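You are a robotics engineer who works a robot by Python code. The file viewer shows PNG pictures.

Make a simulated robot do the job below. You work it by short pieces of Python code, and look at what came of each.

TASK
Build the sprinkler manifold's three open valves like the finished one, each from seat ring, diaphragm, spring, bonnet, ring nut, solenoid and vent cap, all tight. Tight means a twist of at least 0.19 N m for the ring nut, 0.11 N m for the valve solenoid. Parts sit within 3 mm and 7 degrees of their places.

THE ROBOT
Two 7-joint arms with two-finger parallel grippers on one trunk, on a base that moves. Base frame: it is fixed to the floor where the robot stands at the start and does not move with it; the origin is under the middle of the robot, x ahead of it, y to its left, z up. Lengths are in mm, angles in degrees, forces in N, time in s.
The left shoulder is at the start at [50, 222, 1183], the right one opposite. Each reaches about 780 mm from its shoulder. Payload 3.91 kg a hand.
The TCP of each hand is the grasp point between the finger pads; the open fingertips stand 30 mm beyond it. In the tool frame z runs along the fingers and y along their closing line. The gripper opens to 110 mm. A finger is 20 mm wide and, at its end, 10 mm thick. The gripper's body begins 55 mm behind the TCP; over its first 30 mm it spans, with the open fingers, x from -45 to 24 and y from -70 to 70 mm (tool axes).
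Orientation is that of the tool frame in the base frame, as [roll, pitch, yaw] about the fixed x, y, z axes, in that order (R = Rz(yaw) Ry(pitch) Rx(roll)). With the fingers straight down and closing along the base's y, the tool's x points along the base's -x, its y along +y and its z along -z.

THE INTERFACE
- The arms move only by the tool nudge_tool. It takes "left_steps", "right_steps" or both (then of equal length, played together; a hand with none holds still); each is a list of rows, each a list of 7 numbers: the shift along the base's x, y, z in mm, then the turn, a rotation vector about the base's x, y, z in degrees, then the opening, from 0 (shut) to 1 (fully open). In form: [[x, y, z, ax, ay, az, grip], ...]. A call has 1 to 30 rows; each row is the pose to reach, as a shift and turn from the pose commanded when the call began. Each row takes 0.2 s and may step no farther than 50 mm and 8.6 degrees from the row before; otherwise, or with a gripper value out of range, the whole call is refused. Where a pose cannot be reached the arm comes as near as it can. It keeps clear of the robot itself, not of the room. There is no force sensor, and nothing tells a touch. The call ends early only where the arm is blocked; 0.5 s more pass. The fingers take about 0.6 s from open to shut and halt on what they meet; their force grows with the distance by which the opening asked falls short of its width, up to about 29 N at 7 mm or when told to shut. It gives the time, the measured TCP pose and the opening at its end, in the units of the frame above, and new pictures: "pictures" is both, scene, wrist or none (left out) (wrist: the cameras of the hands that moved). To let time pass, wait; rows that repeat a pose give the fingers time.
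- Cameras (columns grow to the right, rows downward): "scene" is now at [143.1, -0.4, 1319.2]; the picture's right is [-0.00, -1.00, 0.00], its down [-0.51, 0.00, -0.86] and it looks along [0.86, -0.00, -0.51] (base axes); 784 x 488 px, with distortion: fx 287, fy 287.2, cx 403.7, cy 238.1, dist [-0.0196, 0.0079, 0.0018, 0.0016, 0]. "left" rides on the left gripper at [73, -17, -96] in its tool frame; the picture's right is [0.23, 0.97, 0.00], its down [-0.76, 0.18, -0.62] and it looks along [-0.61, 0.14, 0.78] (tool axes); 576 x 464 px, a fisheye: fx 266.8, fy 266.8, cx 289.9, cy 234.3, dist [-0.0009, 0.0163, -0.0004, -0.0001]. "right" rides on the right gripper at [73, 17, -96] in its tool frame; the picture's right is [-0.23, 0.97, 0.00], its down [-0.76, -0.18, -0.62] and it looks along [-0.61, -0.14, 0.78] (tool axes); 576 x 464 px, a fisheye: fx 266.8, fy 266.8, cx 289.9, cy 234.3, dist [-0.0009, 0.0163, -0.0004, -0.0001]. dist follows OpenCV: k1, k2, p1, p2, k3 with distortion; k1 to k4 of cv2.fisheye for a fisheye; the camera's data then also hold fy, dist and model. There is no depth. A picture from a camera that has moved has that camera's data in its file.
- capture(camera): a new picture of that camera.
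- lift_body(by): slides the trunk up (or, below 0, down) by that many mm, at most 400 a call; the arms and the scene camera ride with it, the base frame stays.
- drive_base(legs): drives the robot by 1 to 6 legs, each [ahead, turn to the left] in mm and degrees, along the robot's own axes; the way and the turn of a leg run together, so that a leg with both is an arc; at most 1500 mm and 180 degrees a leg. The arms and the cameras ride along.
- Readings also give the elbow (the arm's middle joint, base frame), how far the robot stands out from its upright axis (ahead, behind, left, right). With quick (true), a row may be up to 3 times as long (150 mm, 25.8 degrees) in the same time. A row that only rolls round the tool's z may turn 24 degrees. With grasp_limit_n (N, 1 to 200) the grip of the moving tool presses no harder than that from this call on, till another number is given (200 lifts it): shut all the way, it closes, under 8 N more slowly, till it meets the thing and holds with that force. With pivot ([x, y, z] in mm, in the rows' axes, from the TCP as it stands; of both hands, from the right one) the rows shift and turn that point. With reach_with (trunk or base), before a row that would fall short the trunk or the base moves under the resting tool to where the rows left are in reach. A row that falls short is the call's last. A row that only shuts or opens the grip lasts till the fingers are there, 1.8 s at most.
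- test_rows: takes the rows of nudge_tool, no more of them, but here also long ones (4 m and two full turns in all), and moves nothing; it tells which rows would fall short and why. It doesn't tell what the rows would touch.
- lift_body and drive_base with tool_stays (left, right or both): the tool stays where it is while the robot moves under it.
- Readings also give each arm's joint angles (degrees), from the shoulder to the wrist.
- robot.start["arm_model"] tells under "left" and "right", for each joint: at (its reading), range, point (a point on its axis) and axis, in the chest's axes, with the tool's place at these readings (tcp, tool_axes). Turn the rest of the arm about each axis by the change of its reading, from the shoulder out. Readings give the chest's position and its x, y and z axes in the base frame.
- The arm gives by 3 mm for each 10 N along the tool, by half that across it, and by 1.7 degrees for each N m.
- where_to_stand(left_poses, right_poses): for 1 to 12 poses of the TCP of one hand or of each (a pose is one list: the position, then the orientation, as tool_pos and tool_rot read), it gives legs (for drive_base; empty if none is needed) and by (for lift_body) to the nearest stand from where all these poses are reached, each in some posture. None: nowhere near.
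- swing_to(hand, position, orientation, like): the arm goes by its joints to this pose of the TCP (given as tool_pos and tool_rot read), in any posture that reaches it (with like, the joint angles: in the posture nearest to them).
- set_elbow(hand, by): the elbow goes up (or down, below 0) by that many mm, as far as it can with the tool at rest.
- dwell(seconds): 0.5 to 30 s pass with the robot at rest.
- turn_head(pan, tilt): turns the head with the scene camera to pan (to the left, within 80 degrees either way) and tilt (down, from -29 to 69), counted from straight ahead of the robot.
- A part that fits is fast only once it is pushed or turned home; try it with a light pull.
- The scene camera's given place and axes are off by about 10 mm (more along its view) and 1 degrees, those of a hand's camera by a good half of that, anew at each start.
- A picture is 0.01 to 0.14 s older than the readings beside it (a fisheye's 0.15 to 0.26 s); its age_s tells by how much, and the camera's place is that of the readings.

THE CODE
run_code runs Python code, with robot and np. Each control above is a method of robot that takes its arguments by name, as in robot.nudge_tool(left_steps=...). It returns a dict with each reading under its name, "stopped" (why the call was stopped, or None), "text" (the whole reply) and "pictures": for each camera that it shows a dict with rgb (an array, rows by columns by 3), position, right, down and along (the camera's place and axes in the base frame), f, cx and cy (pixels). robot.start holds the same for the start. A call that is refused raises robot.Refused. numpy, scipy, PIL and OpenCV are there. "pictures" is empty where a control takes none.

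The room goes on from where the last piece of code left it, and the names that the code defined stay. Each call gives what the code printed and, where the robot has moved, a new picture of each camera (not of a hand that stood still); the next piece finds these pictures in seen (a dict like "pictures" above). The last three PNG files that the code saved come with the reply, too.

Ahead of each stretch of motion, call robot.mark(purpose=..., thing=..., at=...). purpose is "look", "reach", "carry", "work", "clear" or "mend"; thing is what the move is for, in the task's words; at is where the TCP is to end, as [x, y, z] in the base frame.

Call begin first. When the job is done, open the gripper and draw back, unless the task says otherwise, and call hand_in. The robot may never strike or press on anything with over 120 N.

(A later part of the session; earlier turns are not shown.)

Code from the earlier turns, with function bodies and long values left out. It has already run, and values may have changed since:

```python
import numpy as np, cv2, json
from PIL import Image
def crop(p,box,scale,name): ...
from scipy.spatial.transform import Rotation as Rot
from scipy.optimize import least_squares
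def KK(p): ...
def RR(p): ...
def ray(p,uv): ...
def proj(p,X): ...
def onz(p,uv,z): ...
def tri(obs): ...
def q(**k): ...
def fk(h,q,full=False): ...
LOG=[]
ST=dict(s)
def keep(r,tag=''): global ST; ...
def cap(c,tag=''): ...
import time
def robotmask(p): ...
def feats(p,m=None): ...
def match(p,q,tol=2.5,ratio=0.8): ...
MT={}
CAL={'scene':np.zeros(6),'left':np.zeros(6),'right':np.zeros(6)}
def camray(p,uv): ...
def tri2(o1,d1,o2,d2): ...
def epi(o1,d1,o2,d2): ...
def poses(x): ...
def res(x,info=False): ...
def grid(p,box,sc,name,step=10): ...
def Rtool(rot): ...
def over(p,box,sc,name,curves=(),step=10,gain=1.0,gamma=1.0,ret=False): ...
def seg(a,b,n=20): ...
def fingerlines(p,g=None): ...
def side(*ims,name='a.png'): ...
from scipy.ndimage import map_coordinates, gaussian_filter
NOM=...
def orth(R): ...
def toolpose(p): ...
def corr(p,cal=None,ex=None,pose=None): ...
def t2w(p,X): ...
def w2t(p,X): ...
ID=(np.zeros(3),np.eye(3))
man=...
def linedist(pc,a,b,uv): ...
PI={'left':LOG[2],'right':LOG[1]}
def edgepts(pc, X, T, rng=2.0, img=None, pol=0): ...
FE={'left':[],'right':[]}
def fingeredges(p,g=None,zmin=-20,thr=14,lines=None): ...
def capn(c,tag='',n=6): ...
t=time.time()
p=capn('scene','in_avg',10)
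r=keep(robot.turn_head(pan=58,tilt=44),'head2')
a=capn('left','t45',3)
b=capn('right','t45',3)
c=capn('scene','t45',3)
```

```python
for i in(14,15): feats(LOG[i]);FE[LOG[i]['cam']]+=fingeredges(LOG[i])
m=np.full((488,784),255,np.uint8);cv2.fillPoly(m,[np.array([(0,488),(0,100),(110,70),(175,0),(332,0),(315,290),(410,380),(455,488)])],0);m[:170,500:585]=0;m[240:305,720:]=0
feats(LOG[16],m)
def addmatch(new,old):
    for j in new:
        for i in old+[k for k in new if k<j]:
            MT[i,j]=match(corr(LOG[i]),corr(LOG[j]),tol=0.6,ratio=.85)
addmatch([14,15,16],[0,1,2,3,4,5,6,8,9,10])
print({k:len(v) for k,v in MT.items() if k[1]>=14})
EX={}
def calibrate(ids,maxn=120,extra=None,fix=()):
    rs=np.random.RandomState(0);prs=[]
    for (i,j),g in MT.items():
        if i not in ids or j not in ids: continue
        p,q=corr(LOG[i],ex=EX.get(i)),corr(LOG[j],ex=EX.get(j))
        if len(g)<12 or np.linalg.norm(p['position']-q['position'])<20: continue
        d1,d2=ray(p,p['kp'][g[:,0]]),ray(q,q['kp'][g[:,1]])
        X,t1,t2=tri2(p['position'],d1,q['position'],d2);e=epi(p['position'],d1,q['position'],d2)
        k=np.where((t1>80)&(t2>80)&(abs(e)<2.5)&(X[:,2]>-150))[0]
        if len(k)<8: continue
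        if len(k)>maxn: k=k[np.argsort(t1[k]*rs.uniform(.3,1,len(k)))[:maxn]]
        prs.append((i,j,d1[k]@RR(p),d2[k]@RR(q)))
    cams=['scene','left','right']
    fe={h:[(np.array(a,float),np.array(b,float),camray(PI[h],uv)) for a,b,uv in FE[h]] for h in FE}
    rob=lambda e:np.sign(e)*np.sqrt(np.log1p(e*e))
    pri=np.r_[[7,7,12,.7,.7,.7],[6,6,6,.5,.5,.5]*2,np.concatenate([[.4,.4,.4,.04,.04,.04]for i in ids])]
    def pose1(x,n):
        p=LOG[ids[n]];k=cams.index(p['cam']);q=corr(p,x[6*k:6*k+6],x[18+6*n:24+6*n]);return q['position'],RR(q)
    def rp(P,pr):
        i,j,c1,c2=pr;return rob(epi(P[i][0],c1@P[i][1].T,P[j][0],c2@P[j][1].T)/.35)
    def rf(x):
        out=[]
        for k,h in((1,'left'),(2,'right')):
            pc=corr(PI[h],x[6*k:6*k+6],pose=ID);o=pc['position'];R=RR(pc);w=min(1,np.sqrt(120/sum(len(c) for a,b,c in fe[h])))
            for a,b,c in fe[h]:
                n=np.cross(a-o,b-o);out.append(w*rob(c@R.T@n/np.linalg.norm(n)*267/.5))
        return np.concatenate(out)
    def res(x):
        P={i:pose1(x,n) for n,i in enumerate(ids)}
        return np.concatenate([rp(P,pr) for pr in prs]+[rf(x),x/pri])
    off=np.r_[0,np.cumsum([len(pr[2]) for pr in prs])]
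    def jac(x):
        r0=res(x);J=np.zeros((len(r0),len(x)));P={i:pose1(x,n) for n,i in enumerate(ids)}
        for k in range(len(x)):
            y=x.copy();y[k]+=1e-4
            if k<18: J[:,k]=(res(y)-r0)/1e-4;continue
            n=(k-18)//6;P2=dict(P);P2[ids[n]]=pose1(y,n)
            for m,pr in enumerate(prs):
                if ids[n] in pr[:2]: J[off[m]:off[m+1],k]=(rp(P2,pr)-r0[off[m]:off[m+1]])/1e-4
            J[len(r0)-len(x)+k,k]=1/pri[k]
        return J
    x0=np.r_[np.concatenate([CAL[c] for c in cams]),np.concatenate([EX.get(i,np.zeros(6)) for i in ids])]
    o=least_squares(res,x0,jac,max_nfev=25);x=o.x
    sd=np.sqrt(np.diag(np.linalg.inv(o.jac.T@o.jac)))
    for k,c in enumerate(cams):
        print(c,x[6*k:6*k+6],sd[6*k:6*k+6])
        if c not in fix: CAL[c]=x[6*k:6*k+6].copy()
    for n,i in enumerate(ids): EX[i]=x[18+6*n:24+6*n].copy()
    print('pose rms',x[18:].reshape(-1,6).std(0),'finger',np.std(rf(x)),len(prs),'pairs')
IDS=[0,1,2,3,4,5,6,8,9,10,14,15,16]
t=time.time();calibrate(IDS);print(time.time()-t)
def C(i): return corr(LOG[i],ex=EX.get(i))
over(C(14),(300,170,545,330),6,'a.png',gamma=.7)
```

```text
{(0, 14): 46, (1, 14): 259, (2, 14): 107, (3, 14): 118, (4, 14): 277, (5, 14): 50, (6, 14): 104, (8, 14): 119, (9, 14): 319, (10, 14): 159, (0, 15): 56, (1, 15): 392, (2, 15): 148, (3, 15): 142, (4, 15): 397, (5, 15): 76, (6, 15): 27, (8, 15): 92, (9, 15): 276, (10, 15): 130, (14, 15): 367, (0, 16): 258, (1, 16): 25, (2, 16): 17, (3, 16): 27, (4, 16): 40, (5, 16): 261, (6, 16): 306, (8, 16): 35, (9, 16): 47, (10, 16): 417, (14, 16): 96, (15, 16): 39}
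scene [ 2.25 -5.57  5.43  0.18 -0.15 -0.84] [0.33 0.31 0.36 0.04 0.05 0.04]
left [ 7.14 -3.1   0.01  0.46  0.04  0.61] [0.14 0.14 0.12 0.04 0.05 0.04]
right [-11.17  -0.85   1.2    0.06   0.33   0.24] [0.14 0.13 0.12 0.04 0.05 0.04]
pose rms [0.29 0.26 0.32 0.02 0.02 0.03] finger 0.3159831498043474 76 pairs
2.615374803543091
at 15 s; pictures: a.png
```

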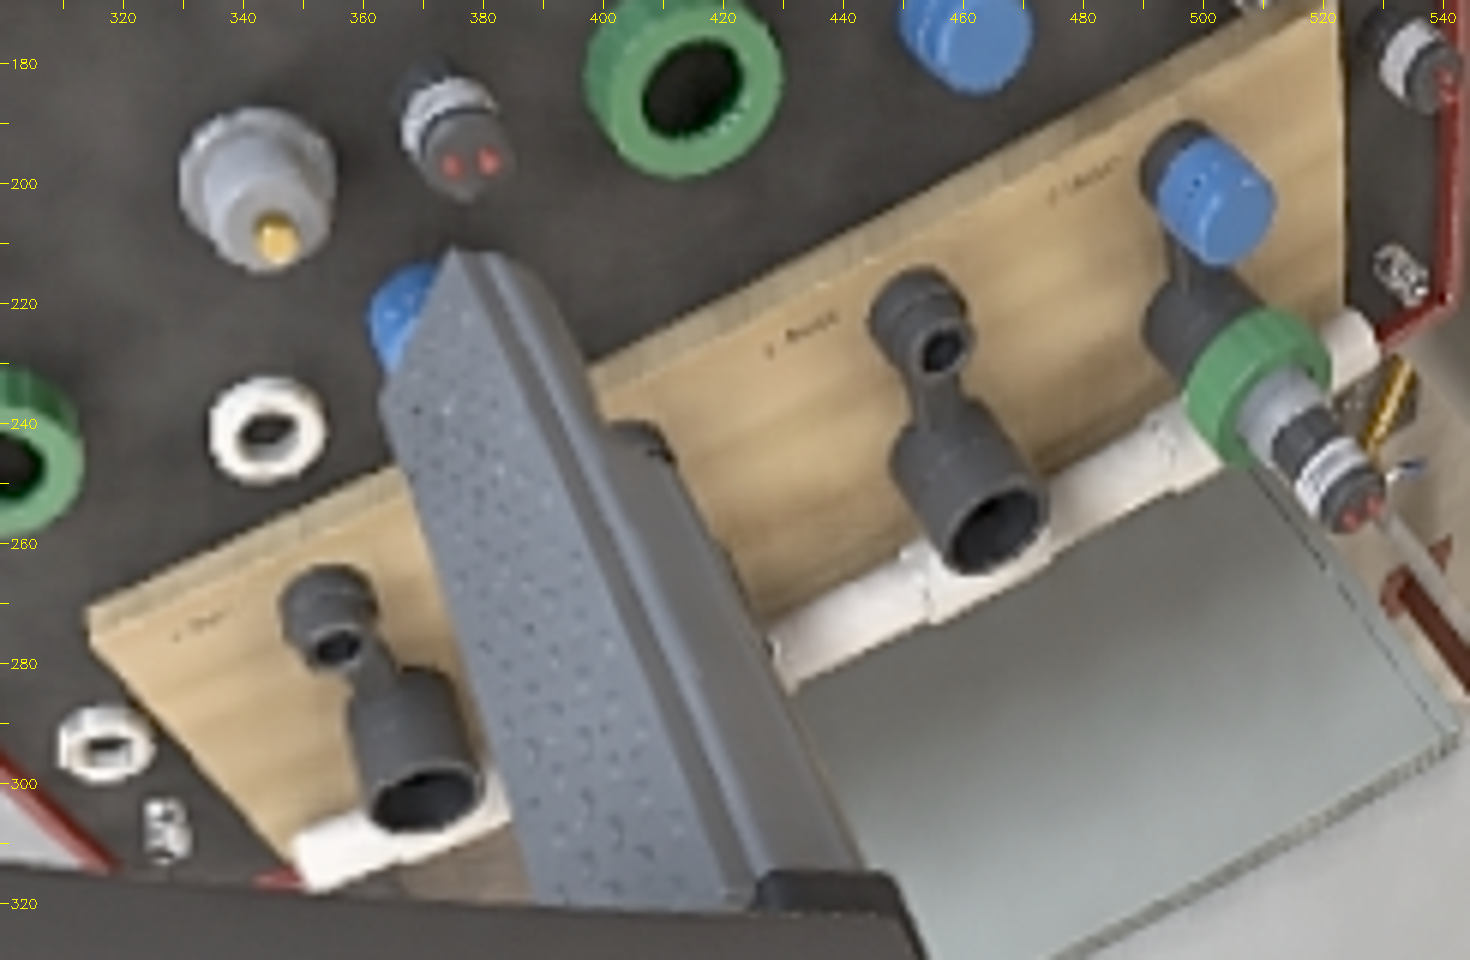

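```python
from scipy.ndimage import spline_filter
# shape: dict(cyl=[(rname,z0name,z1name)], circ=[(rname,zname)], d={dims})
def V(d,k): return d[k] if isinstance(k,str) else k
def hitcyl(o,X,r,z0,z1):
    D=o-X;a=D[:,0]**2+D[:,1]**2+1e-12;b=X[:,0]*D[:,0]+X[:,1]*D[:,1];c=X[:,0]**2+X[:,1]**2-r*r
    ds=b*b-a*c;sq=np.sqrt(np.maximum(ds,0));t0=(-b-sq)/a;t1=(-b+sq)/a
    ta=(z0-X[:,2])/D[:,2];tb=(z1-X[:,2])/D[:,2]
    lo=np.maximum(np.maximum(t0,np.minimum(ta,tb)),0);hi=np.minimum(np.minimum(t1,np.maximum(ta,tb)),1)
    return (ds>0)&(hi>lo)
def hitbox(o,X,lo,hi):
    D=o-X;D=np.where(abs(D)<1e-9,1e-9,D);a=(np.array(lo)-X)/D;b=(np.array(hi)-X)/D
    return np.minimum(np.maximum(a,b).min(1),1)>np.maximum(np.minimum(a,b).max(1),0)
def handocc(pc,X,mg=1.5):
    if pc['cam']=='scene': return np.zeros(len(X),bool)
    o=w2t(pc,pc['position']);Y=w2t(pc,X);g=pc['gap']/2
    h=hitbox(o,Y,[-45,-80,-90],[26+mg,80,-53+mg])
    for lo,hi in(([-10-mg,g-mg,-60],[10+mg,g+10+mg,30+mg]),([-10-mg,g-mg,-60],[11+mg,g+18+mg,8])):
        h|=hitbox(o,Y,lo,hi)|hitbox(o,Y,[lo[0],-hi[1],lo[2]],[hi[0],-lo[1],hi[2]])
    return h
def RT(pose): return Rot.from_rotvec(np.radians([pose[3],pose[4],0])).as_matrix()
def build(sh,d,pose,S):
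    r=np.array([V(d,a[0]) for a in S]);z=np.array([V(d,a[1])*(1-a[3])+V(d,a[2])*a[3] for a in S]);an=np.array([a[4] for a in S])
    return np.c_[r*np.cos(an),r*np.sin(an),z]@RT(pose).T+pose[:3]
def samples(sh,d,pose,pc,occ=(),px=2.0):
    R=RT(pose);o=(pc['position']-pose[:3])@R;S=[];T=[];scale=270/np.linalg.norm(o);az=np.arctan2(o[1],o[0]);dh=np.hypot(o[0],o[1])
    def circle(r,z,near=False):
        n=max(10,int(2*np.pi*V(d,r)*scale/px))
        for a in np.arange(n)*2*np.pi/n:
            if near and dh*np.cos(a-az)<V(d,r)+1: continue
            S.append((r,z,z,0,a));T.append([-np.sin(a),np.cos(a),0])
    for cy in sh['cyl']:
        r,z0,z1=cy[:3];fl=cy[3] if len(cy)>3 else 'tbs'
        if 't' in fl: circle(r,z1)
        elif 'n' in fl: circle(r,z1,True)
        if 'f' in fl:
            k=len(S);circle(r,z1);kk=[i for i in range(k,len(S)) if dh*np.cos(S[i][4]-az)>V(d,r)-1]
            for i in kk[::-1]: S.pop(i);T.pop(i)
        if 'b' in fl: circle(r,z0,True)
        if 's' in fl and dh>V(d,r)+5:
            n=int((V(d,z1)-V(d,z0))*scale*dh/np.linalg.norm(o)/px)
            for sg in(-1,1):
                for f in(np.arange(n)+.5)/max(n,1): S.append((r,z0,z1,f,az+sg*np.arccos(V(d,r)/dh)));T.append([0,0,1])
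    for r,z in sh.get('circ',[]): circle(r,z)
    X=build(sh,d,pose,S);T=np.array(T)@R.T;Xl=(X-pose[:3])@R;bad=handocc(pc,X)
    for cy in sh['cyl']: bad|=hitcyl(o,Xl,V(d,cy[0])-.3,V(d,cy[1])+.3,V(d,cy[2])-.3)
    for (c,r,z0,z1) in occ: bad|=hitcyl(pc['position']-np.r_[c[:2],0],X-np.r_[c[:2],0],r,z0,z1)
    uv=proj(pc,X);H,W=pc['rgb'].shape[:2];bad|=(uv[:,0]<5)|(uv[:,1]<5)|(uv[:,0]>W-5)|(uv[:,1]>H-5)|((X-pc['position'])@pc['along']<0)
    if pc['cam']!='scene': bad|=np.hypot(uv[:,0]-pc['cx'],uv[:,1]-pc['cy'])>300
    k=np.where(~bad)[0]
    return [S[i] for i in k],X[k],T[k]
def coef(pc):
    src=LOG[pc['i']]
    if 'coef' not in src:
        im=src.get('flt',src['rgb']).astype(float);im=255*(im/255)**.75
        src['coef']=[spline_filter(gaussian_filter(im[...,k],.45),3).astype(np.float32) for k in range(3)]
    return src['coef']
def edges(pc,X,T,rng):
    cf=coef(pc);u=proj(pc,X);t=proj(pc,X+T*0.1)-u;t/=np.linalg.norm(t,axis=1)[:,None];n=np.c_[-t[:,1],t[:,0]]
    ss=np.arange(-rng-.5,rng+.51,.125);prof=0
    for a in(-.7,0,.7):
        P=u[:,None]+n[:,None]*ss[None,:,None]+a*t[:,None]
        prof=prof+np.stack([map_coordinates(c,[P[...,1],P[...,0]],order=3,mode='nearest',prefilter=False) for c in cf],-1)/3
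    g=np.linalg.norm(prof[:,8:]-prof[:,:-8],axis=2)/1.732;s2=ss[4:-4]
    pk=np.zeros_like(g,bool);pk[:,1:-1]=(g[:,1:-1]>=g[:,2:])&(g[:,1:-1]>=g[:,:-2])
    sc=g*pk*np.exp(-.5*(s2/rng)**2);k=sc.argmax(1);st=g[np.arange(len(g)),k]*(sc.max(1)>0)
    return u+n*s2[k][:,None],n,st
def fit(sh,items,free=(),fp=(0,1,2),rngs=(3,2,1.3,1),thr=3.5,sig=None,verbose=True,sharez=False):
    # items: list of dict(pose,views,occ); dims shared
    d=dict(sh['d']);poses=[np.array(list(it['pose'])+[0,0],float)[:5] for it in items];fp=list(fp);free=list(free)
    p0=[p.copy() for p in poses];d0=dict(d);sig=sig or {}
    for rng in rngs:
        obs=[]
        for m,it in enumerate(items):
            for pc in it['views']:
                S,X,T=samples(sh,d,poses[m],pc,it.get('occ',()))
                if len(S)<3: continue
                uv,n,st=edges(pc,X,T,rng);k=np.where(st>thr)[0]
                if len(k)>2: obs.append((m,pc,[S[i] for i in k],uv[k],n[k],np.minimum(1,st[k]/14)))
        def unpack(x):
            dd=dict(d);dd.update(zip(free,x));pp=[p.copy() for p in poses]
            for m in range(len(pp)):
                pp[m][fp]=x[len(free)+m*len(fp):len(free)+(m+1)*len(fp)]
            return dd,pp
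        def f(x):
            dd,pp=unpack(x);sc=max(.3,rng*.3)
            e=np.concatenate([((proj(pc,build(sh,dd,pp[m],S))-uv)*n).sum(1) for m,pc,S,uv,n,w in obs])/sc
            w=np.concatenate([o[5] for o in obs])
            pr=[(dd[k]-d0[k])/sig.get(k,4) for k in free]+[(pp[m][j]-p0[m][j])/sig.get(j,15) for m in range(len(pp)) for j in fp]
            if sharez: pr+=[(p[2]-pp[0][2])/.05 for p in pp[1:]]
            return np.r_[w*np.sign(e)*np.sqrt(np.log1p(e*e)),pr]
        o=least_squares(f,np.r_[[d[k] for k in free],np.concatenate([p[fp] for p in poses])],max_nfev=15)
        d,poses=unpack(o.x)
    if verbose:
        e=np.concatenate([((proj(pc,build(sh,d,poses[m],S))-uv)*n).sum(1) for m,pc,S,uv,n,w in obs])
        print({k:round(float(d[k]),2) for k in free},*[p[:max(fp)+1 if max(fp)>2 else 3] for p in poses],'n',len(e),'mad %.2f'%np.median(abs(e)))
    return d,poses
def show(sh,d,pose,pc,size=360,occ=(),gamma=.7,mm=None,dots=True):
    pose=np.array(list(pose)+[0,0],float)[:5]
    S,X,T=samples(sh,d,pose,pc,occ,px=2.5);zt=max(V(d,c[2]) for c in sh['cyl']);zb=min(V(d,c[1]) for c in sh['cyl']);cen=pose[:3]+[0,0,(zt+zb)/2];u=proj(pc,cen)
    mm=mm or 1.35*np.hypot(max(V(d,c[0]) for c in sh['cyl']),(zt-zb)*.4)
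    w=int(max(np.linalg.norm(proj(pc,cen+mm*pc[k])-u) for k in('right','down')))+1
    im=over(pc,(int(u[0])-w,int(u[1])-w,int(u[0])+w,int(u[1])+w),size/(2*w),None,[X] if len(X)>3 and dots else [],gamma=gamma,ret=True)
    im=cv2.resize(im,(size,size));cv2.putText(im,'#%d'%pc['i'],(4,size-6),0,.5,(0,255,255),1);return im
def sheet(ims,name,nc=4):
    ims=list(ims)
    while len(ims)%nc and len(ims)>nc: ims.append(np.zeros_like(ims[0]))
    Image.fromarray(np.vstack([np.hstack(ims[i:i+nc]) for i in range(0,len(ims),nc)])).save(name)
SH={'seat':dict(cyl=[('R',0,'h')],circ=[('ri','h')],d=dict(R=17.5,h=8,ri=10)),
 'dia':dict(cyl=[('R',0,'h'),('rs','h','H','fs')],d=dict(R=17.5,h=3,rs=3.5,H=23)),
 'bon':dict(cyl=[('R',0,'h'),('r2','h','h2','ts'),('r3','h2','H','fs')],d=dict(R=23,h=4,r2=15.5,h2=33,r3=4.5,H=41)),
 'nut':dict(cyl=[('R',0,'h')],circ=[('ri','h')],d=dict(R=28,h=21,ri=17)),
 'cap':dict(cyl=[('R',0,'h')],d=dict(R=17.5,h=26)),
 'sol':dict(cyl=[('R',0,'h')],d=dict(R=13,h=42)),
 'body':dict(cyl=[('R','zb',0)],circ=[('ri',0)],d=dict(R=22.5,ri=19,zb=-50)),
 'vent':dict(cyl=[('R','zb','z1'),('r2','z1',0,'ts')],circ=[('ri',0)],d=dict(R=16,zb=-30,z1=-16,r2=12,ri=8))}
EX[11]=EX[10]
vs=[C(i) for i in(8,9,11,14,15,16)]
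d,ps=fit(SH['nut'],[dict(pose=[680,57,959],views=vs),dict(pose=[696,-194,959],views=[C(9),C(11),C(14),C(15),C(16)])],free=['R','h','ri'],sharez=True,rngs=(3,3,2,1.3,1))
sheet([show(SH['nut'],d,ps[0],v) for v in vs]+[show(SH['nut'],d,ps[1],v) for v in vs],'a.png')
```

```text
{'R': 28.99, 'h': 19.62, 'ri': 17.61} [683.56  55.94 958.75] [ 698.96 -197.13  958.73] n 866 mad 0.13
at 15 s; pictures: a.png
```

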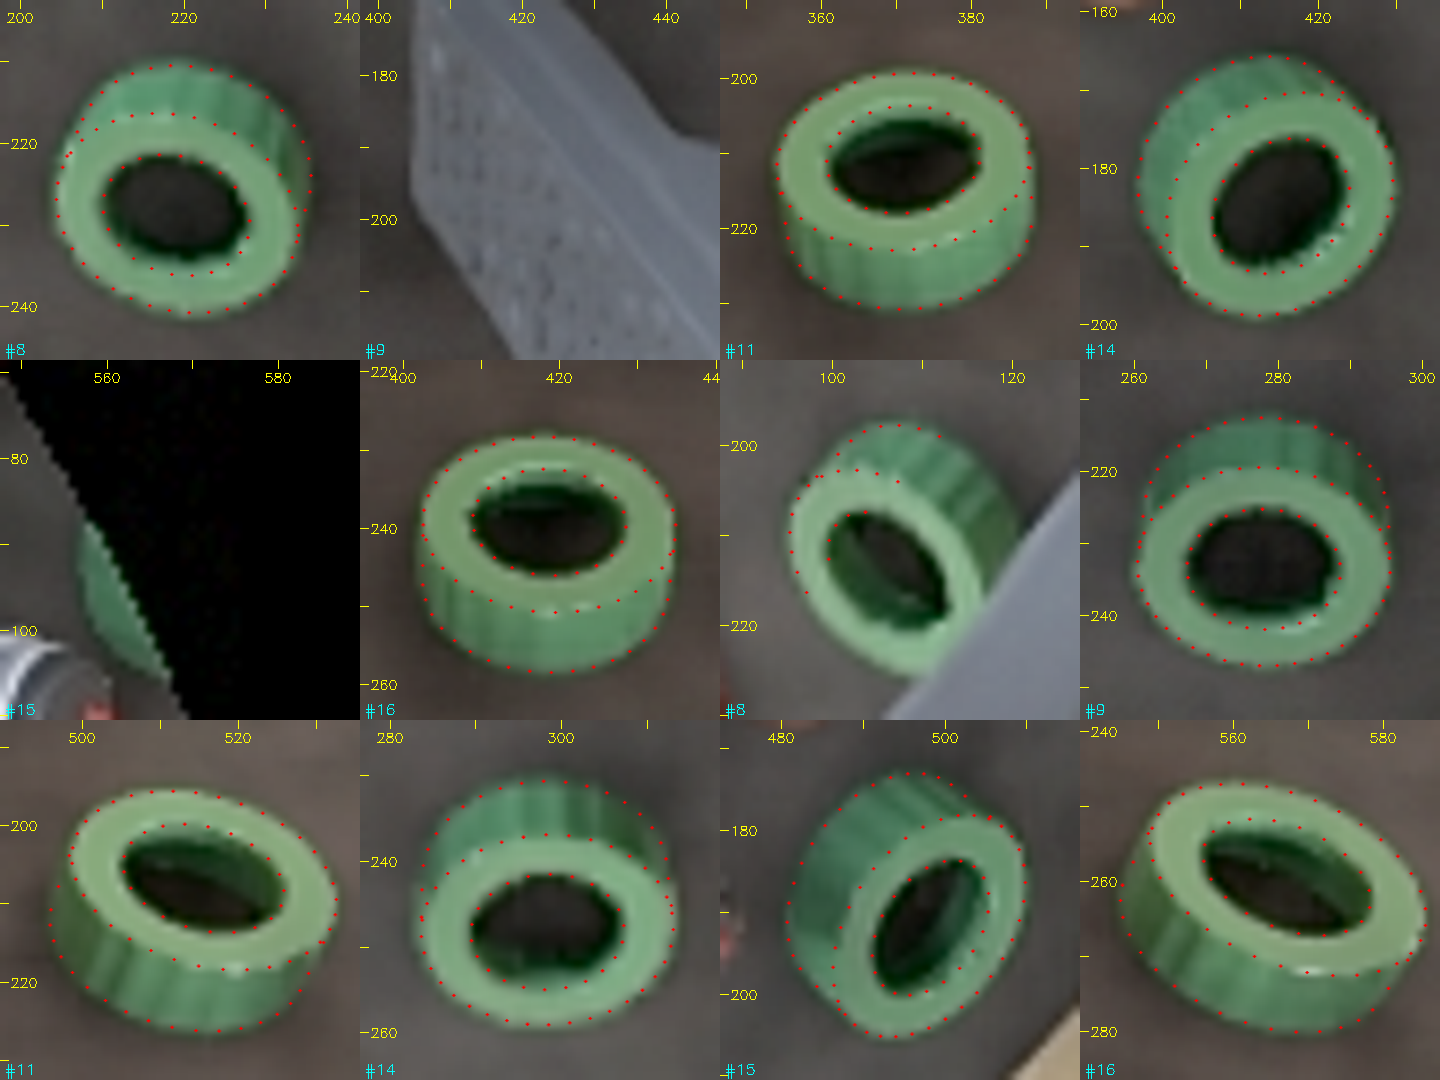

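```python
SH['nut']['d']=d;ZM=958.7;PT={'nutB':ps[0],'nutC':ps[1]}
S11,S16,L14=C(11),C(16),C(14)
def guess(pc,uv,h): X=onz(pc,uv,ZM+h);X[2]=ZM;return X
G={'seatA':guess(S11,(227,256.3),8),'seatB':guess(S11,(465,194.8),8),'seatC':guess(S11,(514.7,159.3),8),
 'diaA':guess(S11,(225.3,197.5),3),'diaB':guess(S11,(373.7,250),3),'diaC':guess(S11,(514.8,246.3),3),
 'bonA':guess(S11,(302,235),41),'bonB':guess(S11,(205.5,214.5),41),'bonC':guess(S11,(451,217),41),
 'capA':guess(S11,(258.5,245.8),26),'capB':guess(S11,(317.8,197),26),'capC':guess(S11,(431.3,192.5),26),
 'solA':guess(L14,(539.5,183),42),'solB':guess(L14,(377,196),42),'solC':guess(C(9),(235.5,210),42),'nutA':guess(S11,(264.3,209.5),20)}
vw={'seatA':(8,9,11,14),'seatB':(9,11,14,15,16),'seatC':(9,11,14,15,16),'diaA':(8,9,11,14),'diaB':(8,9,11,14,16),'diaC':(8,9,11,14,15,16),
 'bonA':(8,9,11,14,16),'bonB':(8,9,11,14),'bonC':(9,11,14,15,16),'capA':(8,9,11,14),'capB':(8,11,14,16),'capC':(8,9,11,15,16),'solA':(8,14),'solB':(8,9,11,14,16),'solC':(8,9,11,14,15,16),'nutA':(8,9,11,14,16)}
ims=[]
for k,fr in(('seat',['R','h','ri']),('dia',['R','h','rs','H']),('bon',['R','h','r2','h2','r3','H']),('cap',['R','h']),('sol',['R','h']),('nut',[])):
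    ns=[n for n in G if n.startswith(k)];print(k,end=' ')
    d,ps=fit(SH[k],[dict(pose=G[n],views=[C(i) for i in vw[n]]) for n in ns],free=fr,fp=(0,1),rngs=(3,3,2,1.3,1))
    SH[k]['d']=d;PT.update(zip(ns,ps));ims+=[show(SH[k],d,PT[n],L14 if n!='capC' else C(9),300) for n in ns]
B0=[[880,113,1024],[885,-2,1024],[890,-117,1024]]
d,ps=fit(SH['body'],[dict(pose=b,views=[C(i) for i in(11,14,15,16)]) for b in B0],free=['R','ri','zb'],rngs=(3,3,2,1.3,1),sharez=True)
SH['body']['d']=d;PT.update(zip(['b1','b2','b3'],ps));ims+=[show(SH['body'],d,ps[2],C(i),300) for i in(11,14,15,16)]
d,ps=fit(SH['vent'],[dict(pose=b,views=[C(i) for i in(8,9,11,14,15,16)]) for b in([802,110,1005],[807,-6,1005],[813,-121,1005])],free=['R','ri','zb','z1','r2'],rngs=(3,3,2,1.3,1),sharez=True)
SH['vent']['d']=d;PT.update(zip(['v1','v2','v3'],ps));ims+=[show(SH['vent'],d,ps[2],C(i),300) for i in(9,11,14,15,16)]
sheet(ims,'a.png',5)
```

```text
seat {'R': 18.88, 'h': 8.37, 'ri': 10.96} [592.33 276.57 958.7 ] [ 743.68 -115.1   958.7 ] [ 861.28 -238.48  958.7 ] n 667 mad 0.13
dia {'R': 18.73, 'h': 3.94, 'rs': 4.15, 'H': 18.8} [731.11 338.57 958.7 ] [610.05  46.4  958.7 ] [ 622.83 -182.1   958.7 ] n 650 mad 0.40
bon {'R': 23.96, 'h': 1.06, 'r2': 15.24, 'h2': 29.14, 'r3': 4.75, 'H': 40.04} [612.17 155.19 958.7 ] [651.8  323.21 958.7 ] [654.74 -76.17 958.7 ] n 1027 mad 0.30
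cap {'R': 18.29, 'h': 23.81} [600.13 221.62 958.7 ] [711.77 153.35 958.7 ] [729.32 -49.48 958.7 ] n 608 mad 0.13
sol {'R': 14.32, 'h': 33.22} [812.41 342.88 958.7 ] [655.36 -16.64 958.7 ] [ 629.01 -245.04  958.7 ] n 399 mad 0.32
nut {} [683.42 241.78 958.7 ] n 468 mad 0.13
{'R': 22.97, 'ri': 21.04, 'zb': -49.24} [ 884.61  112.26 1024.08] [ 888.52   -5.54 1024.07] [ 892.77 -123.54 1024.08] n 653 mad 0.25
{'R': 17.29, 'ri': 8.33, 'zb': -24.89, 'z1': -11.09, 'r2': 8.24} [ 809.04  109.23 1000.77] [ 813.07   -8.45 1000.77] [ 817.48 -126.1  1000.77] n 656 mad 0.15
at 15 s; pictures: a.png
```

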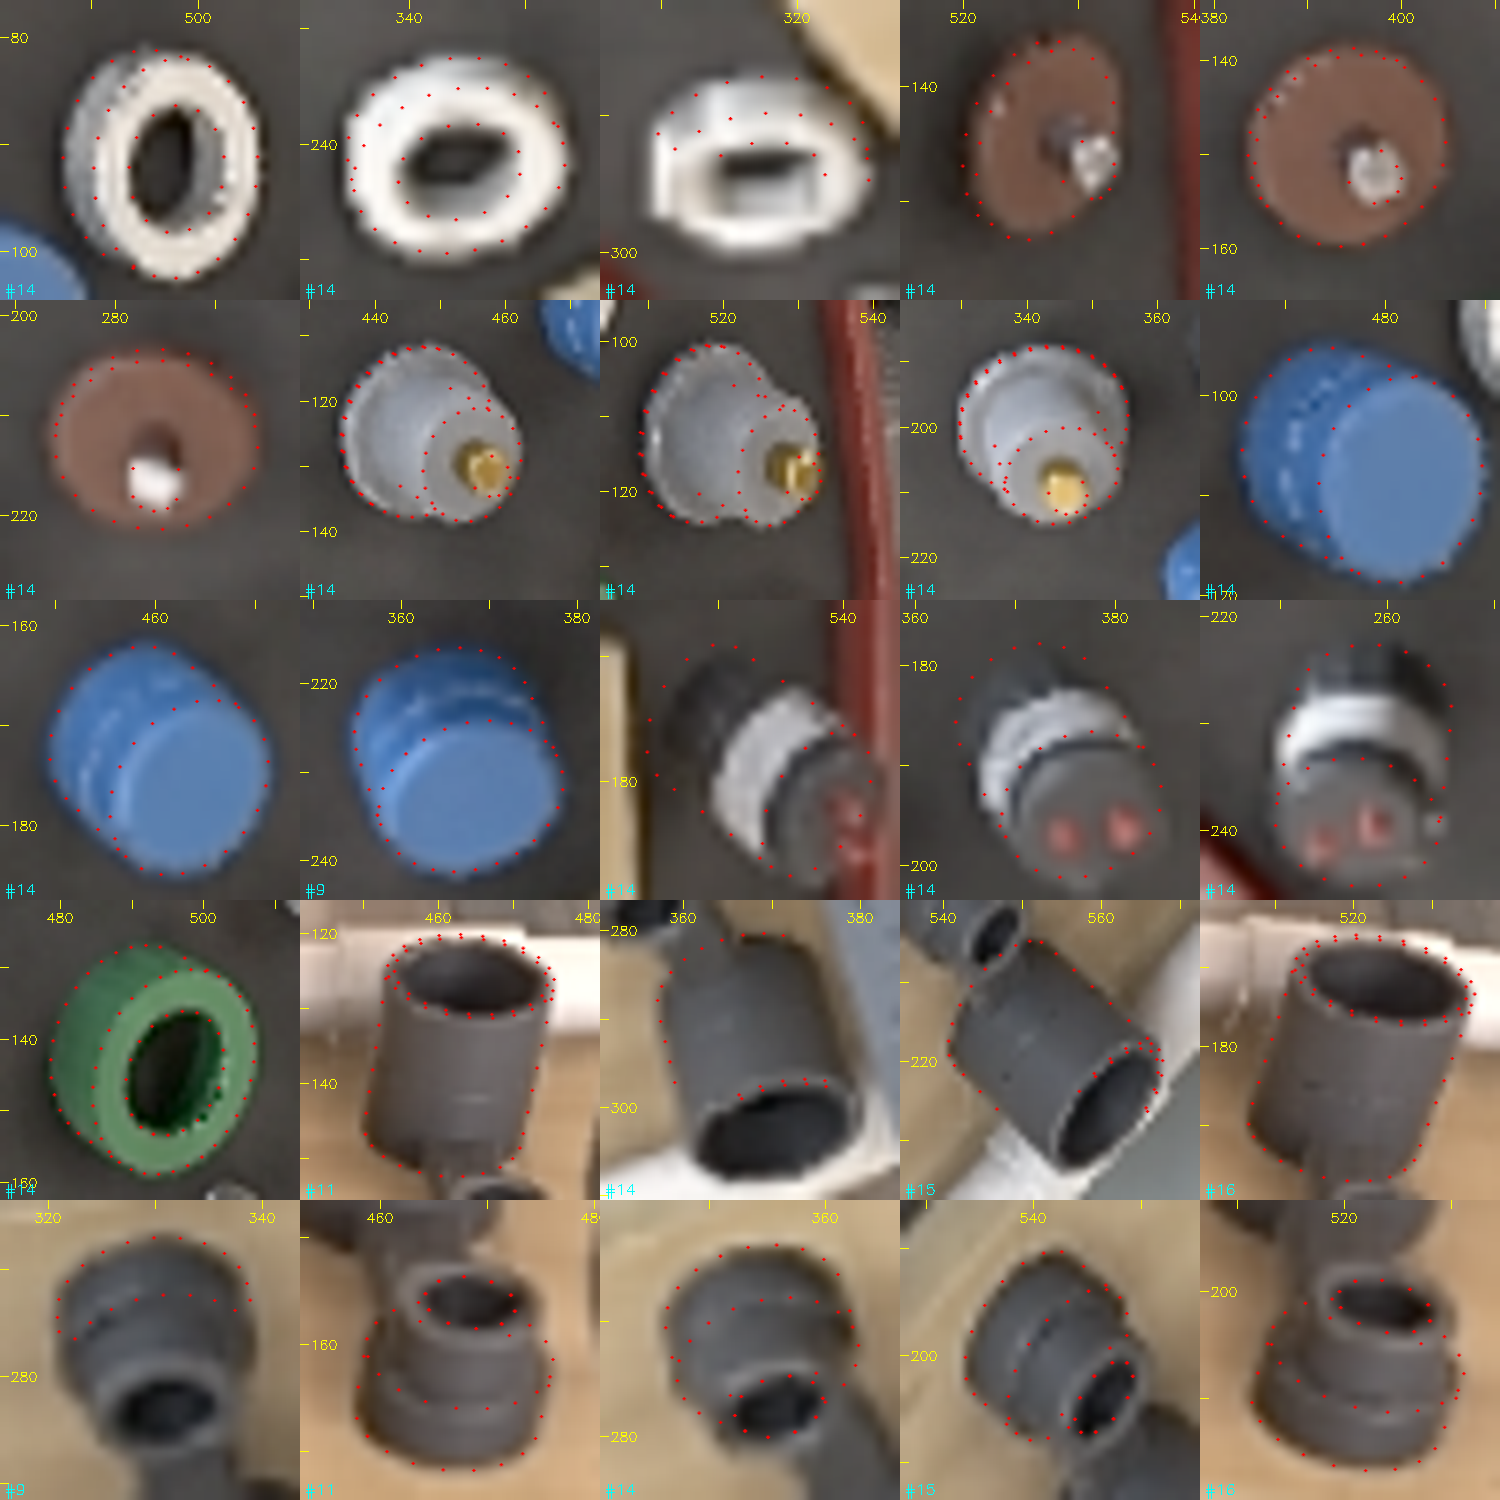

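```python
def Rof(yaw,pitch=0): return Rot.from_euler('xyz',[180,pitch,yaw],degrees=True).as_matrix()
CMD={}
def resync(h,yaw_hint,pc=None):
    R=Rtool(ST[h+'_tool_rot']) if pc is None else pc['Rt'];e=Rot.from_matrix(R).as_euler('xyz',degrees=True)
    yaw=e[2]+360*round((yaw_hint-e[2])/360)
    CMD[h]=dict(v=np.r_[ST[h+'_tool_pos'] if pc is None else pc['T'],yaw,ST[h+'_finger_gap'],e[1]],R=R)
def rowsof(h,Vs):
    c=CMD[h];rows=[];prev=np.zeros(3)
    for v in Vs:
        rv=Rot.from_matrix(Rof(v[3],v[5])@c['R'].T).as_rotvec(degrees=True);n=np.linalg.norm(rv)
        if n>20: rv=min([rv+k*360*rv/n for k in(-1,0,1)],key=lambda a:np.linalg.norm(a-prev))
        prev=rv;rows.append([*map(float,v[:3]-c['v'][:3]),*map(float,rv),float(np.clip(v[4]/110,0,1))])
    return rows
def plan(h,wps,v=220,w=41,blend=35,ramp=1.5):
    # wps: (x,y,z,yaw,gap[,pitch[,speed of the leg that ends here]])
    P=[CMD[h]['v'].copy()];sp=[]
    for a in wps:
        a=list(a);P.append(np.array(a[:5]+[a[5] if len(a)>5 else 0],float));sp.append(a[6] if len(a)>6 else v)
    L=[max(np.linalg.norm(b[:3]-a[:3]),1e-6) for a,b in zip(P,P[1:])];pts=[P[0]];vv=[]
    for i in range(len(L)):
        f0=0 if i==0 else min(blend,.5*L[i],.5*L[i-1])/L[i];f1=0 if i==len(L)-1 else min(blend,.5*L[i],.5*L[i+1])/L[i]
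        a=P[i]+(P[i+1]-P[i])*f0;b=P[i+1]-(P[i+1]-P[i])*f1
        for t in np.linspace(0,1,21)[1:]: pts.append(a+(b-a)*t);vv.append(sp[i])
        if i<len(L)-1:
            c=P[i+1]+(P[i+2]-P[i+1])*f1*L[i]/L[i+1]
            for t in np.linspace(0,1,21)[1:]: pts.append((1-t)**2*b+2*t*(1-t)*P[i+1]+t*t*c);vv.append(sp[i]*(1-t)+sp[i+1]*t)
    pts=np.array(pts);D=np.diff(pts,axis=0)
    dt=np.maximum.reduce([np.linalg.norm(D[:,:3],axis=1)/np.array(vv),np.hypot(D[:,3],D[:,5])/w,abs(D[:,4])/150,np.full(len(D),1e-7)]);T=np.r_[0,np.cumsum(dt)]
    N=max(1,int(np.ceil(T[-1]/.2+ramp)));tt=(np.arange(N*20)+.5)/20;vel=np.minimum(1,np.minimum(tt,N-tt)/max(ramp,1e-3));sN=np.cumsum(vel)[19::20];sN=sN/sN[-1]*T[-1]
    return np.array([np.interp(sN,T,pts[:,k]) for k in range(6)]).T
def brief(h):
    print(h,'t',ST['clock'],'pos',ST[h+'_tool_pos'],'err',np.array(ST[h+'_tool_pos'])-CMD[h]['v'][:3],'rot',ST[h+'_tool_rot'],'gap',ST[h+'_finger_gap'],'j',ST[h+'_joint angles'],'chest z',ST['chest position'][2],'STOPPED: '+str(ST['stopped']) if ST['stopped'] else '')
def play(h,Vs,test=True,quiet=False,**kw):
    Vs=np.array(Vs,float);n=int(np.ceil(len(Vs)/30))
    for part in np.array_split(Vs,n):
        rows=rowsof(h,part)
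        if test:
            t=robot.test_rows(**{h+'_steps':rows})['text']
            if 'short' in t and 'no row' not in t.lower() and 'none' not in t.lower(): raise RuntimeError(t)
        r=keep(robot.nudge_tool(**{h+'_steps':rows},**kw))
        CMD[h]=dict(v=part[-1].copy(),R=Rof(part[-1][3],part[-1][5]))
        if r['stopped']: print(r['text']);raise RuntimeError(r['stopped'])
    if not quiet: brief(h)
    return r
def go(h,wps,kw={},**k): return play(h,plan(h,wps,**k),**kw)
resync('left',135,C(14));resync('right',135,C(15))
sb=PT['seatB']
Vs=plan('left',[(sb[0]-40,sb[1],1110,176,62),(sb[0],sb[1],1045,180,58)],blend=60)
print(Vs);print(robot.test_rows(left_steps=rowsof('left',Vs))['text'])
```

```text
[[ 468.17  -79.17 1272.99  137.41  107.9     0.07]
 [ 497.85  -83.7  1252.45  142.27  102.11    0.06]
 [ 530.23  -88.64 1230.04  147.58   95.8     0.05]
 [ 562.61  -93.58 1207.63  152.88   89.49    0.04]
 [ 594.99  -98.52 1185.22  158.19   83.18    0.03]
 [ 627.37 -103.46 1162.81  163.5    76.87    0.02]
 [ 659.75 -108.4  1140.4   168.8    70.56    0.01]
 [ 691.23 -112.89 1116.72  173.83   64.62    0.  ]
 [ 717.39 -114.99 1087.06  177.33   60.7     0.  ]
 [ 736.75 -115.1  1056.27  179.31   58.69    0.  ]
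 [ 743.68 -115.1  1045.    180.     58.      0.  ]]
every row is in reach
at 15 s; pictures: scene
```

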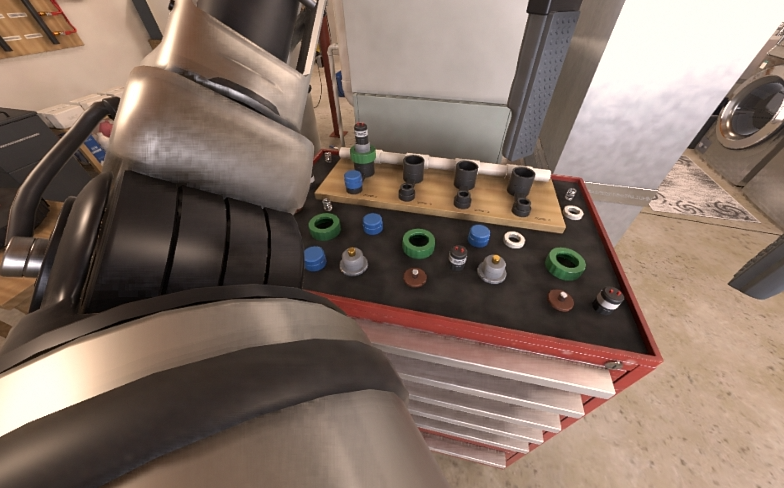

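```python
robot.mark(purpose='reach',thing='seat ring',at=[float(sb[0]),float(sb[1]),992])
play('left',Vs)
p=capn('left','seatB',3);pc=corr(p);sc=capn('scene','seatB',2)
d,ps=fit(SH['seat'],[dict(pose=PT['seatB'],views=[pc])],free=['R','h','ri'],fp=(0,1))
d2,ps2=fit(SH['seat'],[dict(pose=PT['seatB'],views=[pc]+[C(i) for i in vw['seatB']])],free=['R','h','ri'],fp=(0,1,2))
print(pc['T'],p['i'])
side(show(SH['seat'],d,ps[0],pc,600),over(pc,(150,130,400,330),3,None,fingerlines(pc),ret=True))
```

```text
left t 17.3 pos [744.2, -115.2, 1044.6] err [ 0.52 -0.1  -0.4 ] rot [179.9, 0.0, -179.9] gap 58.1 j [109.8, 53.7, -115.5, 91.9, -78.7, 80.7, -100.8] chest z 1222.8 
{'R': 18.69, 'h': 8.19, 'ri': 11.39} [ 744.69 -115.91  958.7 ] n 157 mad 0.13
{'R': 18.9, 'h': 8.41, 'ri': 11.38} [ 745.39 -115.71  956.97] n 450 mad 0.22
[ 744.03 -115.38 1044.76] 17
at 17 s; pictures: scene, left, a.png
```

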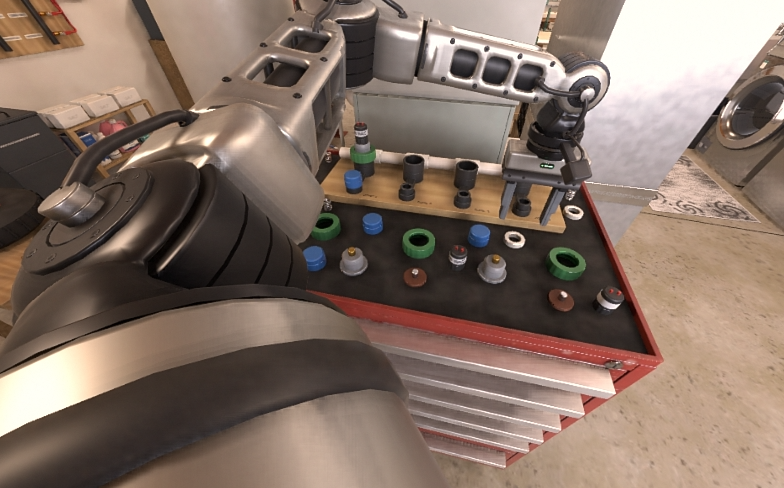

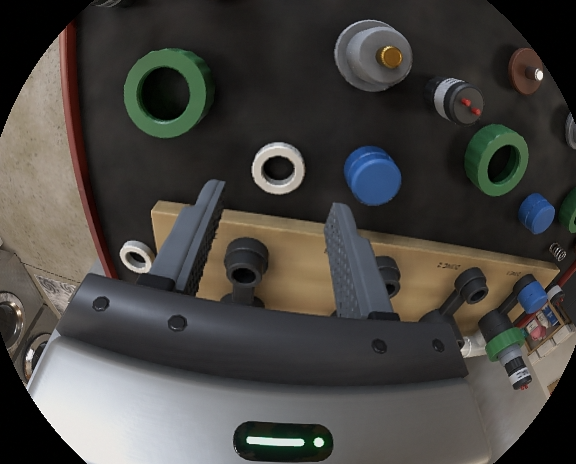

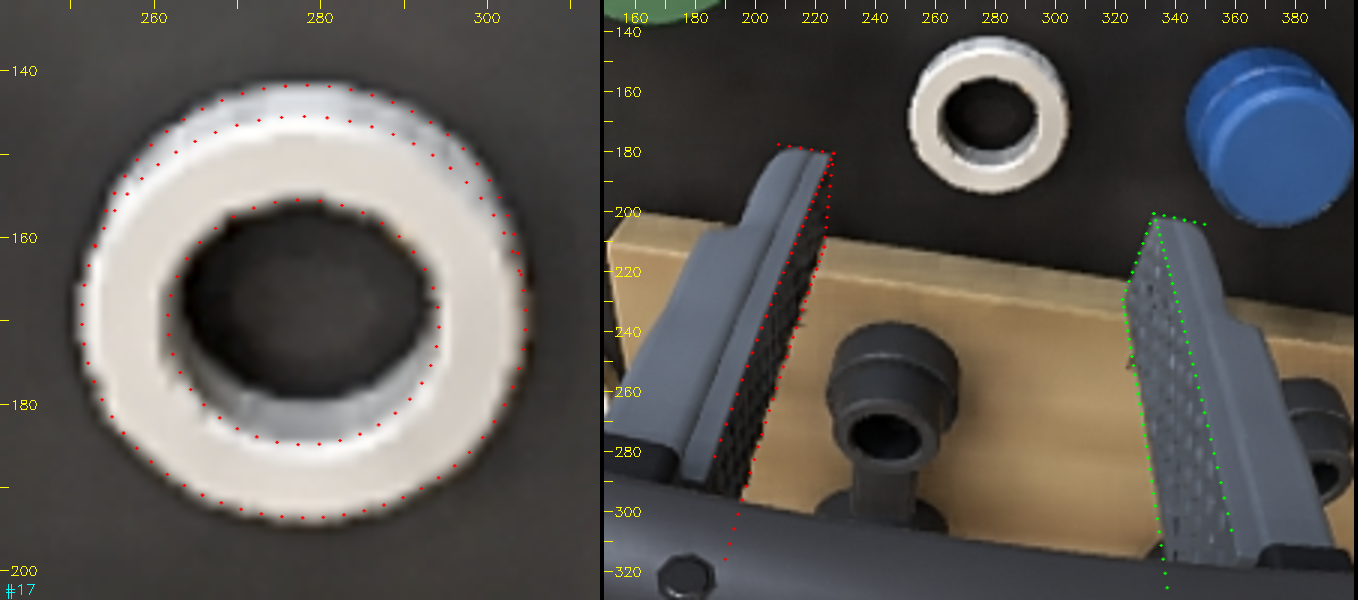

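```python
def coef(pc):
    src=LOG[pc['i']]
    if 'coef' not in src:
        im=src.get('flt',src['rgb']).astype(float)
        src['coef']=[spline_filter(gaussian_filter(im[...,k],.45),3).astype(np.float32) for k in range(3)]
    return src['coef']
for p_ in LOG: p_.pop('coef',None)
def edges(pc,X,T,rng):
    cf=coef(pc);u=proj(pc,X);t=proj(pc,X+T*0.1)-u;t/=np.linalg.norm(t,axis=1)[:,None];n=np.c_[-t[:,1],t[:,0]]
    ss=np.arange(-rng-.5,rng+.51,.125);prof=0
    for a in(-.7,0,.7):
        P=u[:,None]+n[:,None]*ss[None,:,None]+a*t[:,None]
        prof=prof+np.stack([map_coordinates(c,[P[...,1],P[...,0]],order=3,mode='nearest',prefilter=False) for c in cf],-1)/3
    g=np.linalg.norm(prof[:,8:]-prof[:,:-8],axis=2)/1.732;s2=ss[4:-4]
    g=g*((140/(prof.mean((1,2))+15))**.35)[:,None]
    pk=np.zeros_like(g,bool);pk[:,1:-1]=(g[:,1:-1]>=g[:,2:])&(g[:,1:-1]>=g[:,:-2])
    sc=g*pk*np.exp(-.5*(s2/rng)**2);k=sc.argmax(1);st=g[np.arange(len(g)),k]*(sc.max(1)>0)
    return u+n*s2[k][:,None],n,st
KIND=lambda n:{'b':'body','v':'vent'}[n[0]] if len(n)==2 else n[:-1]
def joint(obsv,ids,freed,rng=1.2,epi_ids=None,fixcal=False):
    # obsv: {name:[image ids]}; joint adjustment of cameras, picture poses, places, sizes
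    global ZM
    cams=['scene','left','right'];names={};x0=[];mu=[];sg=[]
    def add(k,v,m,s_):
        names[k]=slice(len(x0),len(x0)+len(v));x0.extend(v);mu.extend(m);sg.extend(s_)
    for c in cams: add(c,CAL[c],CAL[c] if fixcal else [0]*6,[1e-3]*6 if fixcal else [7,7,9,.6,.6,.6])
    for i in ids: add(i,EX.get(i,np.zeros(6)),[0]*6,[.4]*3+[.04]*3)
    zs={}
    for n in obsv:
        add(n,PT[n][:2],PT[n][:2],[5,5]);zk='z'+(KIND(n) if len(n)==2 else 'mat');zs[n]=zk
        if zk not in names: add(zk,[PT[n][2]],[PT[n][2]],[4])
    for k,fr in freed.items(): add('d'+k,[SH[k]['d'][a] for a in fr],[SH[k]['d'][a] for a in fr],[2]*len(fr))
    x0,mu,sg=map(np.array,(x0,mu,sg));blocks=[];rob=lambda e:np.sign(e)*np.sqrt(np.log1p(e*e));cache={}
    def cam(x,i):
        key=(i,x[names[LOG[i]['cam']]].tobytes(),x[names[i]].tobytes())
        if key not in cache: cache[key]=corr(LOG[i],x[names[LOG[i]['cam']]],x[names[i]])
        return cache[key]
    for n,vs in obsv.items():
        k=KIND(n);sh=SH[k]
        for i in vs:
            pc=C(i);S,X,T=samples(sh,sh['d'],PT[n],pc)
            if len(S)<6: continue
            uv,nn,st=edges(pc,X,T,rng);kk=np.where(st>4)[0]
            if len(kk)<6: continue
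            S=[S[a] for a in kk];fr=freed.get(k,[]);X0=build(sh,sh['d'],np.zeros(5),S)
            dX=[build(sh,{**sh['d'],a:sh['d'][a]+1},np.zeros(5),S)-X0 for a in fr];d0=np.array([sh['d'][a] for a in fr])
            w=np.minimum(1,st[kk]/14)*min(1,np.sqrt(25/len(kk)))
            def f(x,n=n,k=k,i=i,X0=X0,dX=dX,d0=d0,uv=uv[kk],nn=nn[kk],w=w):
                X=X0+np.r_[x[names[n]],x[names[zs[n]]]]
                if dX: X=X+np.tensordot(x[names['d'+k]]-d0,dX,1)
                return w*rob(((proj(cam(x,i),X)-uv)*nn).sum(1)/.35)
            blocks.append((f,[LOG[i]['cam'],i,n,zs[n]]+(['d'+k] if fr else [])))
    rs=np.random.RandomState(0)
    for (i,j),g in MT.items():
        if i not in ids or j not in ids or len(g)<12: continue
        p,q=C(i),C(j)
        if np.linalg.norm(p['position']-q['position'])<20: continue
        d1,d2=ray(p,p['kp'][g[:,0]]),ray(q,q['kp'][g[:,1]]);X,t1,t2=tri2(p['position'],d1,q['position'],d2);e=epi(p['position'],d1,q['position'],d2)
        k=np.where((t1>80)&(t2>80)&(abs(e)<1.5)&(X[:,2]>-150))[0]
        if len(k)<8: continue
        k=k[np.argsort(t1[k]*rs.uniform(.3,1,len(k)))[:100]]
        def f(x,i=i,j=j,c1=d1[k]@RR(p),c2=d2[k]@RR(q)):
            a,b=cam(x,i),cam(x,j);return .7*rob(epi(a['position'],c1@RR(a).T,b['position'],c2@RR(b).T)/.35)
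        blocks.append((f,list({LOG[i]['cam'],LOG[j]['cam']})+[i,j]))
    for h in FE:
        fe=[(np.array(a,float),np.array(b,float),camray(PI[h],uv)) for a,b,uv in FE[h]];w=min(1,np.sqrt(200/sum(len(c) for a,b,c in fe)))
        def f(x,h=h,fe=fe,w=w):
            pc=corr(PI[h],x[names[h]],pose=ID);o=pc['position'];R=RR(pc);out=[]
            for a,b,c in fe:
                n=np.cross(a-o,b-o);out.append(w*rob(c@R.T@n/np.linalg.norm(n)*267/.5))
            return np.concatenate(out)
        blocks.append((f,[h]))
    x=x0.copy()
    for it in range(5):
        H=np.diag(1/sg**2);b=(x-mu)/sg**2;cache.clear()
        for f,ks in blocks:
            idx=np.concatenate([np.arange(names[k].start,names[k].stop) for k in ks]);r0=f(x);J=np.zeros((len(r0),len(idx)))
            for c,k in enumerate(idx):
                y=x.copy();y[k]+=1e-4;J[:,c]=(f(y)-r0)/1e-4
            H[np.ix_(idx,idx)]+=J.T@J;b[idx]+=J.T@r0
        x=x-np.linalg.solve(H,b)*(.7 if it<2 else 1)*.8
    sd=np.sqrt(np.diag(np.linalg.inv(H)))
    for c in cams: CAL[c]=x[names[c]].copy();print(c,CAL[c],sd[names[c]])
    for i in ids: EX[i]=x[names[i]].copy()
    for n in obsv: PT[n]=np.r_[x[names[n]],x[names[zs[n]]],0,0]
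    for k,fr in freed.items(): SH[k]['d'].update(zip(fr,map(float,x[names['d'+k]])));print(k,{a:round(SH[k]['d'][a],2) for a in fr})
    if 'zmat' in names:
        ZM=float(x[names['zmat']][0])
    print({k:(round(float(x[names[k]][0]),2),round(float(sd[names[k]][0]),2)) for k in set(zs.values())})
FE['left']+=fingeredges(LOG[17])
SH['vent']['d'].update(r2=12,ri=8.3,R=16.5,z1=-13,zb=-26);SH['body']['d'].update(ri=19.7);SH['bon']['d'].update(h=4,R=23)
L17=C(17)
d,ps=fit(SH['bon'],[dict(pose=PT['bonC'],views=[L17,C(14),C(11)])],free=['R','h','r2','h2','r3','H'],fp=(0,1));SH['bon']['d']=d
d2,ps2=fit(SH['vent'],[dict(pose=PT['v3'],views=[L17,C(9),C(11),C(14)])],free=['R','ri','zb','z1','r2'],fp=(0,1,2),rngs=(2,1.5,1))
sheet([show(SH['bon'],d,ps[0],L17,500),show(SH['bon'],d,ps[0],L17,500,dots=False),show(SH['vent'],d2,ps2[0],L17,500),show(SH['sol'],SH['sol']['d'],PT['solB'],L17,500,mm=32,gamma=.55),show(SH['cap'],SH['cap']['d'],PT['capC'],L17,500),show(SH['nut'],SH['nut']['d'],PT['nutC'],L17,500,gamma=.5)],'a.png',3)
```

```text
{'R': 23.24, 'h': 5.78, 'r2': 15.45, 'h2': 31.66, 'r3': 4.18, 'H': 42.37} [652.52 -75.79 958.7 ] n 321 mad 0.32
{'R': 17.96, 'ri': 8.88, 'zb': -25.32, 'z1': -12.8, 'r2': 12.78} [ 820.61 -127.05  998.96] n 314 mad 0.19
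at 17 s; pictures: a.png
```

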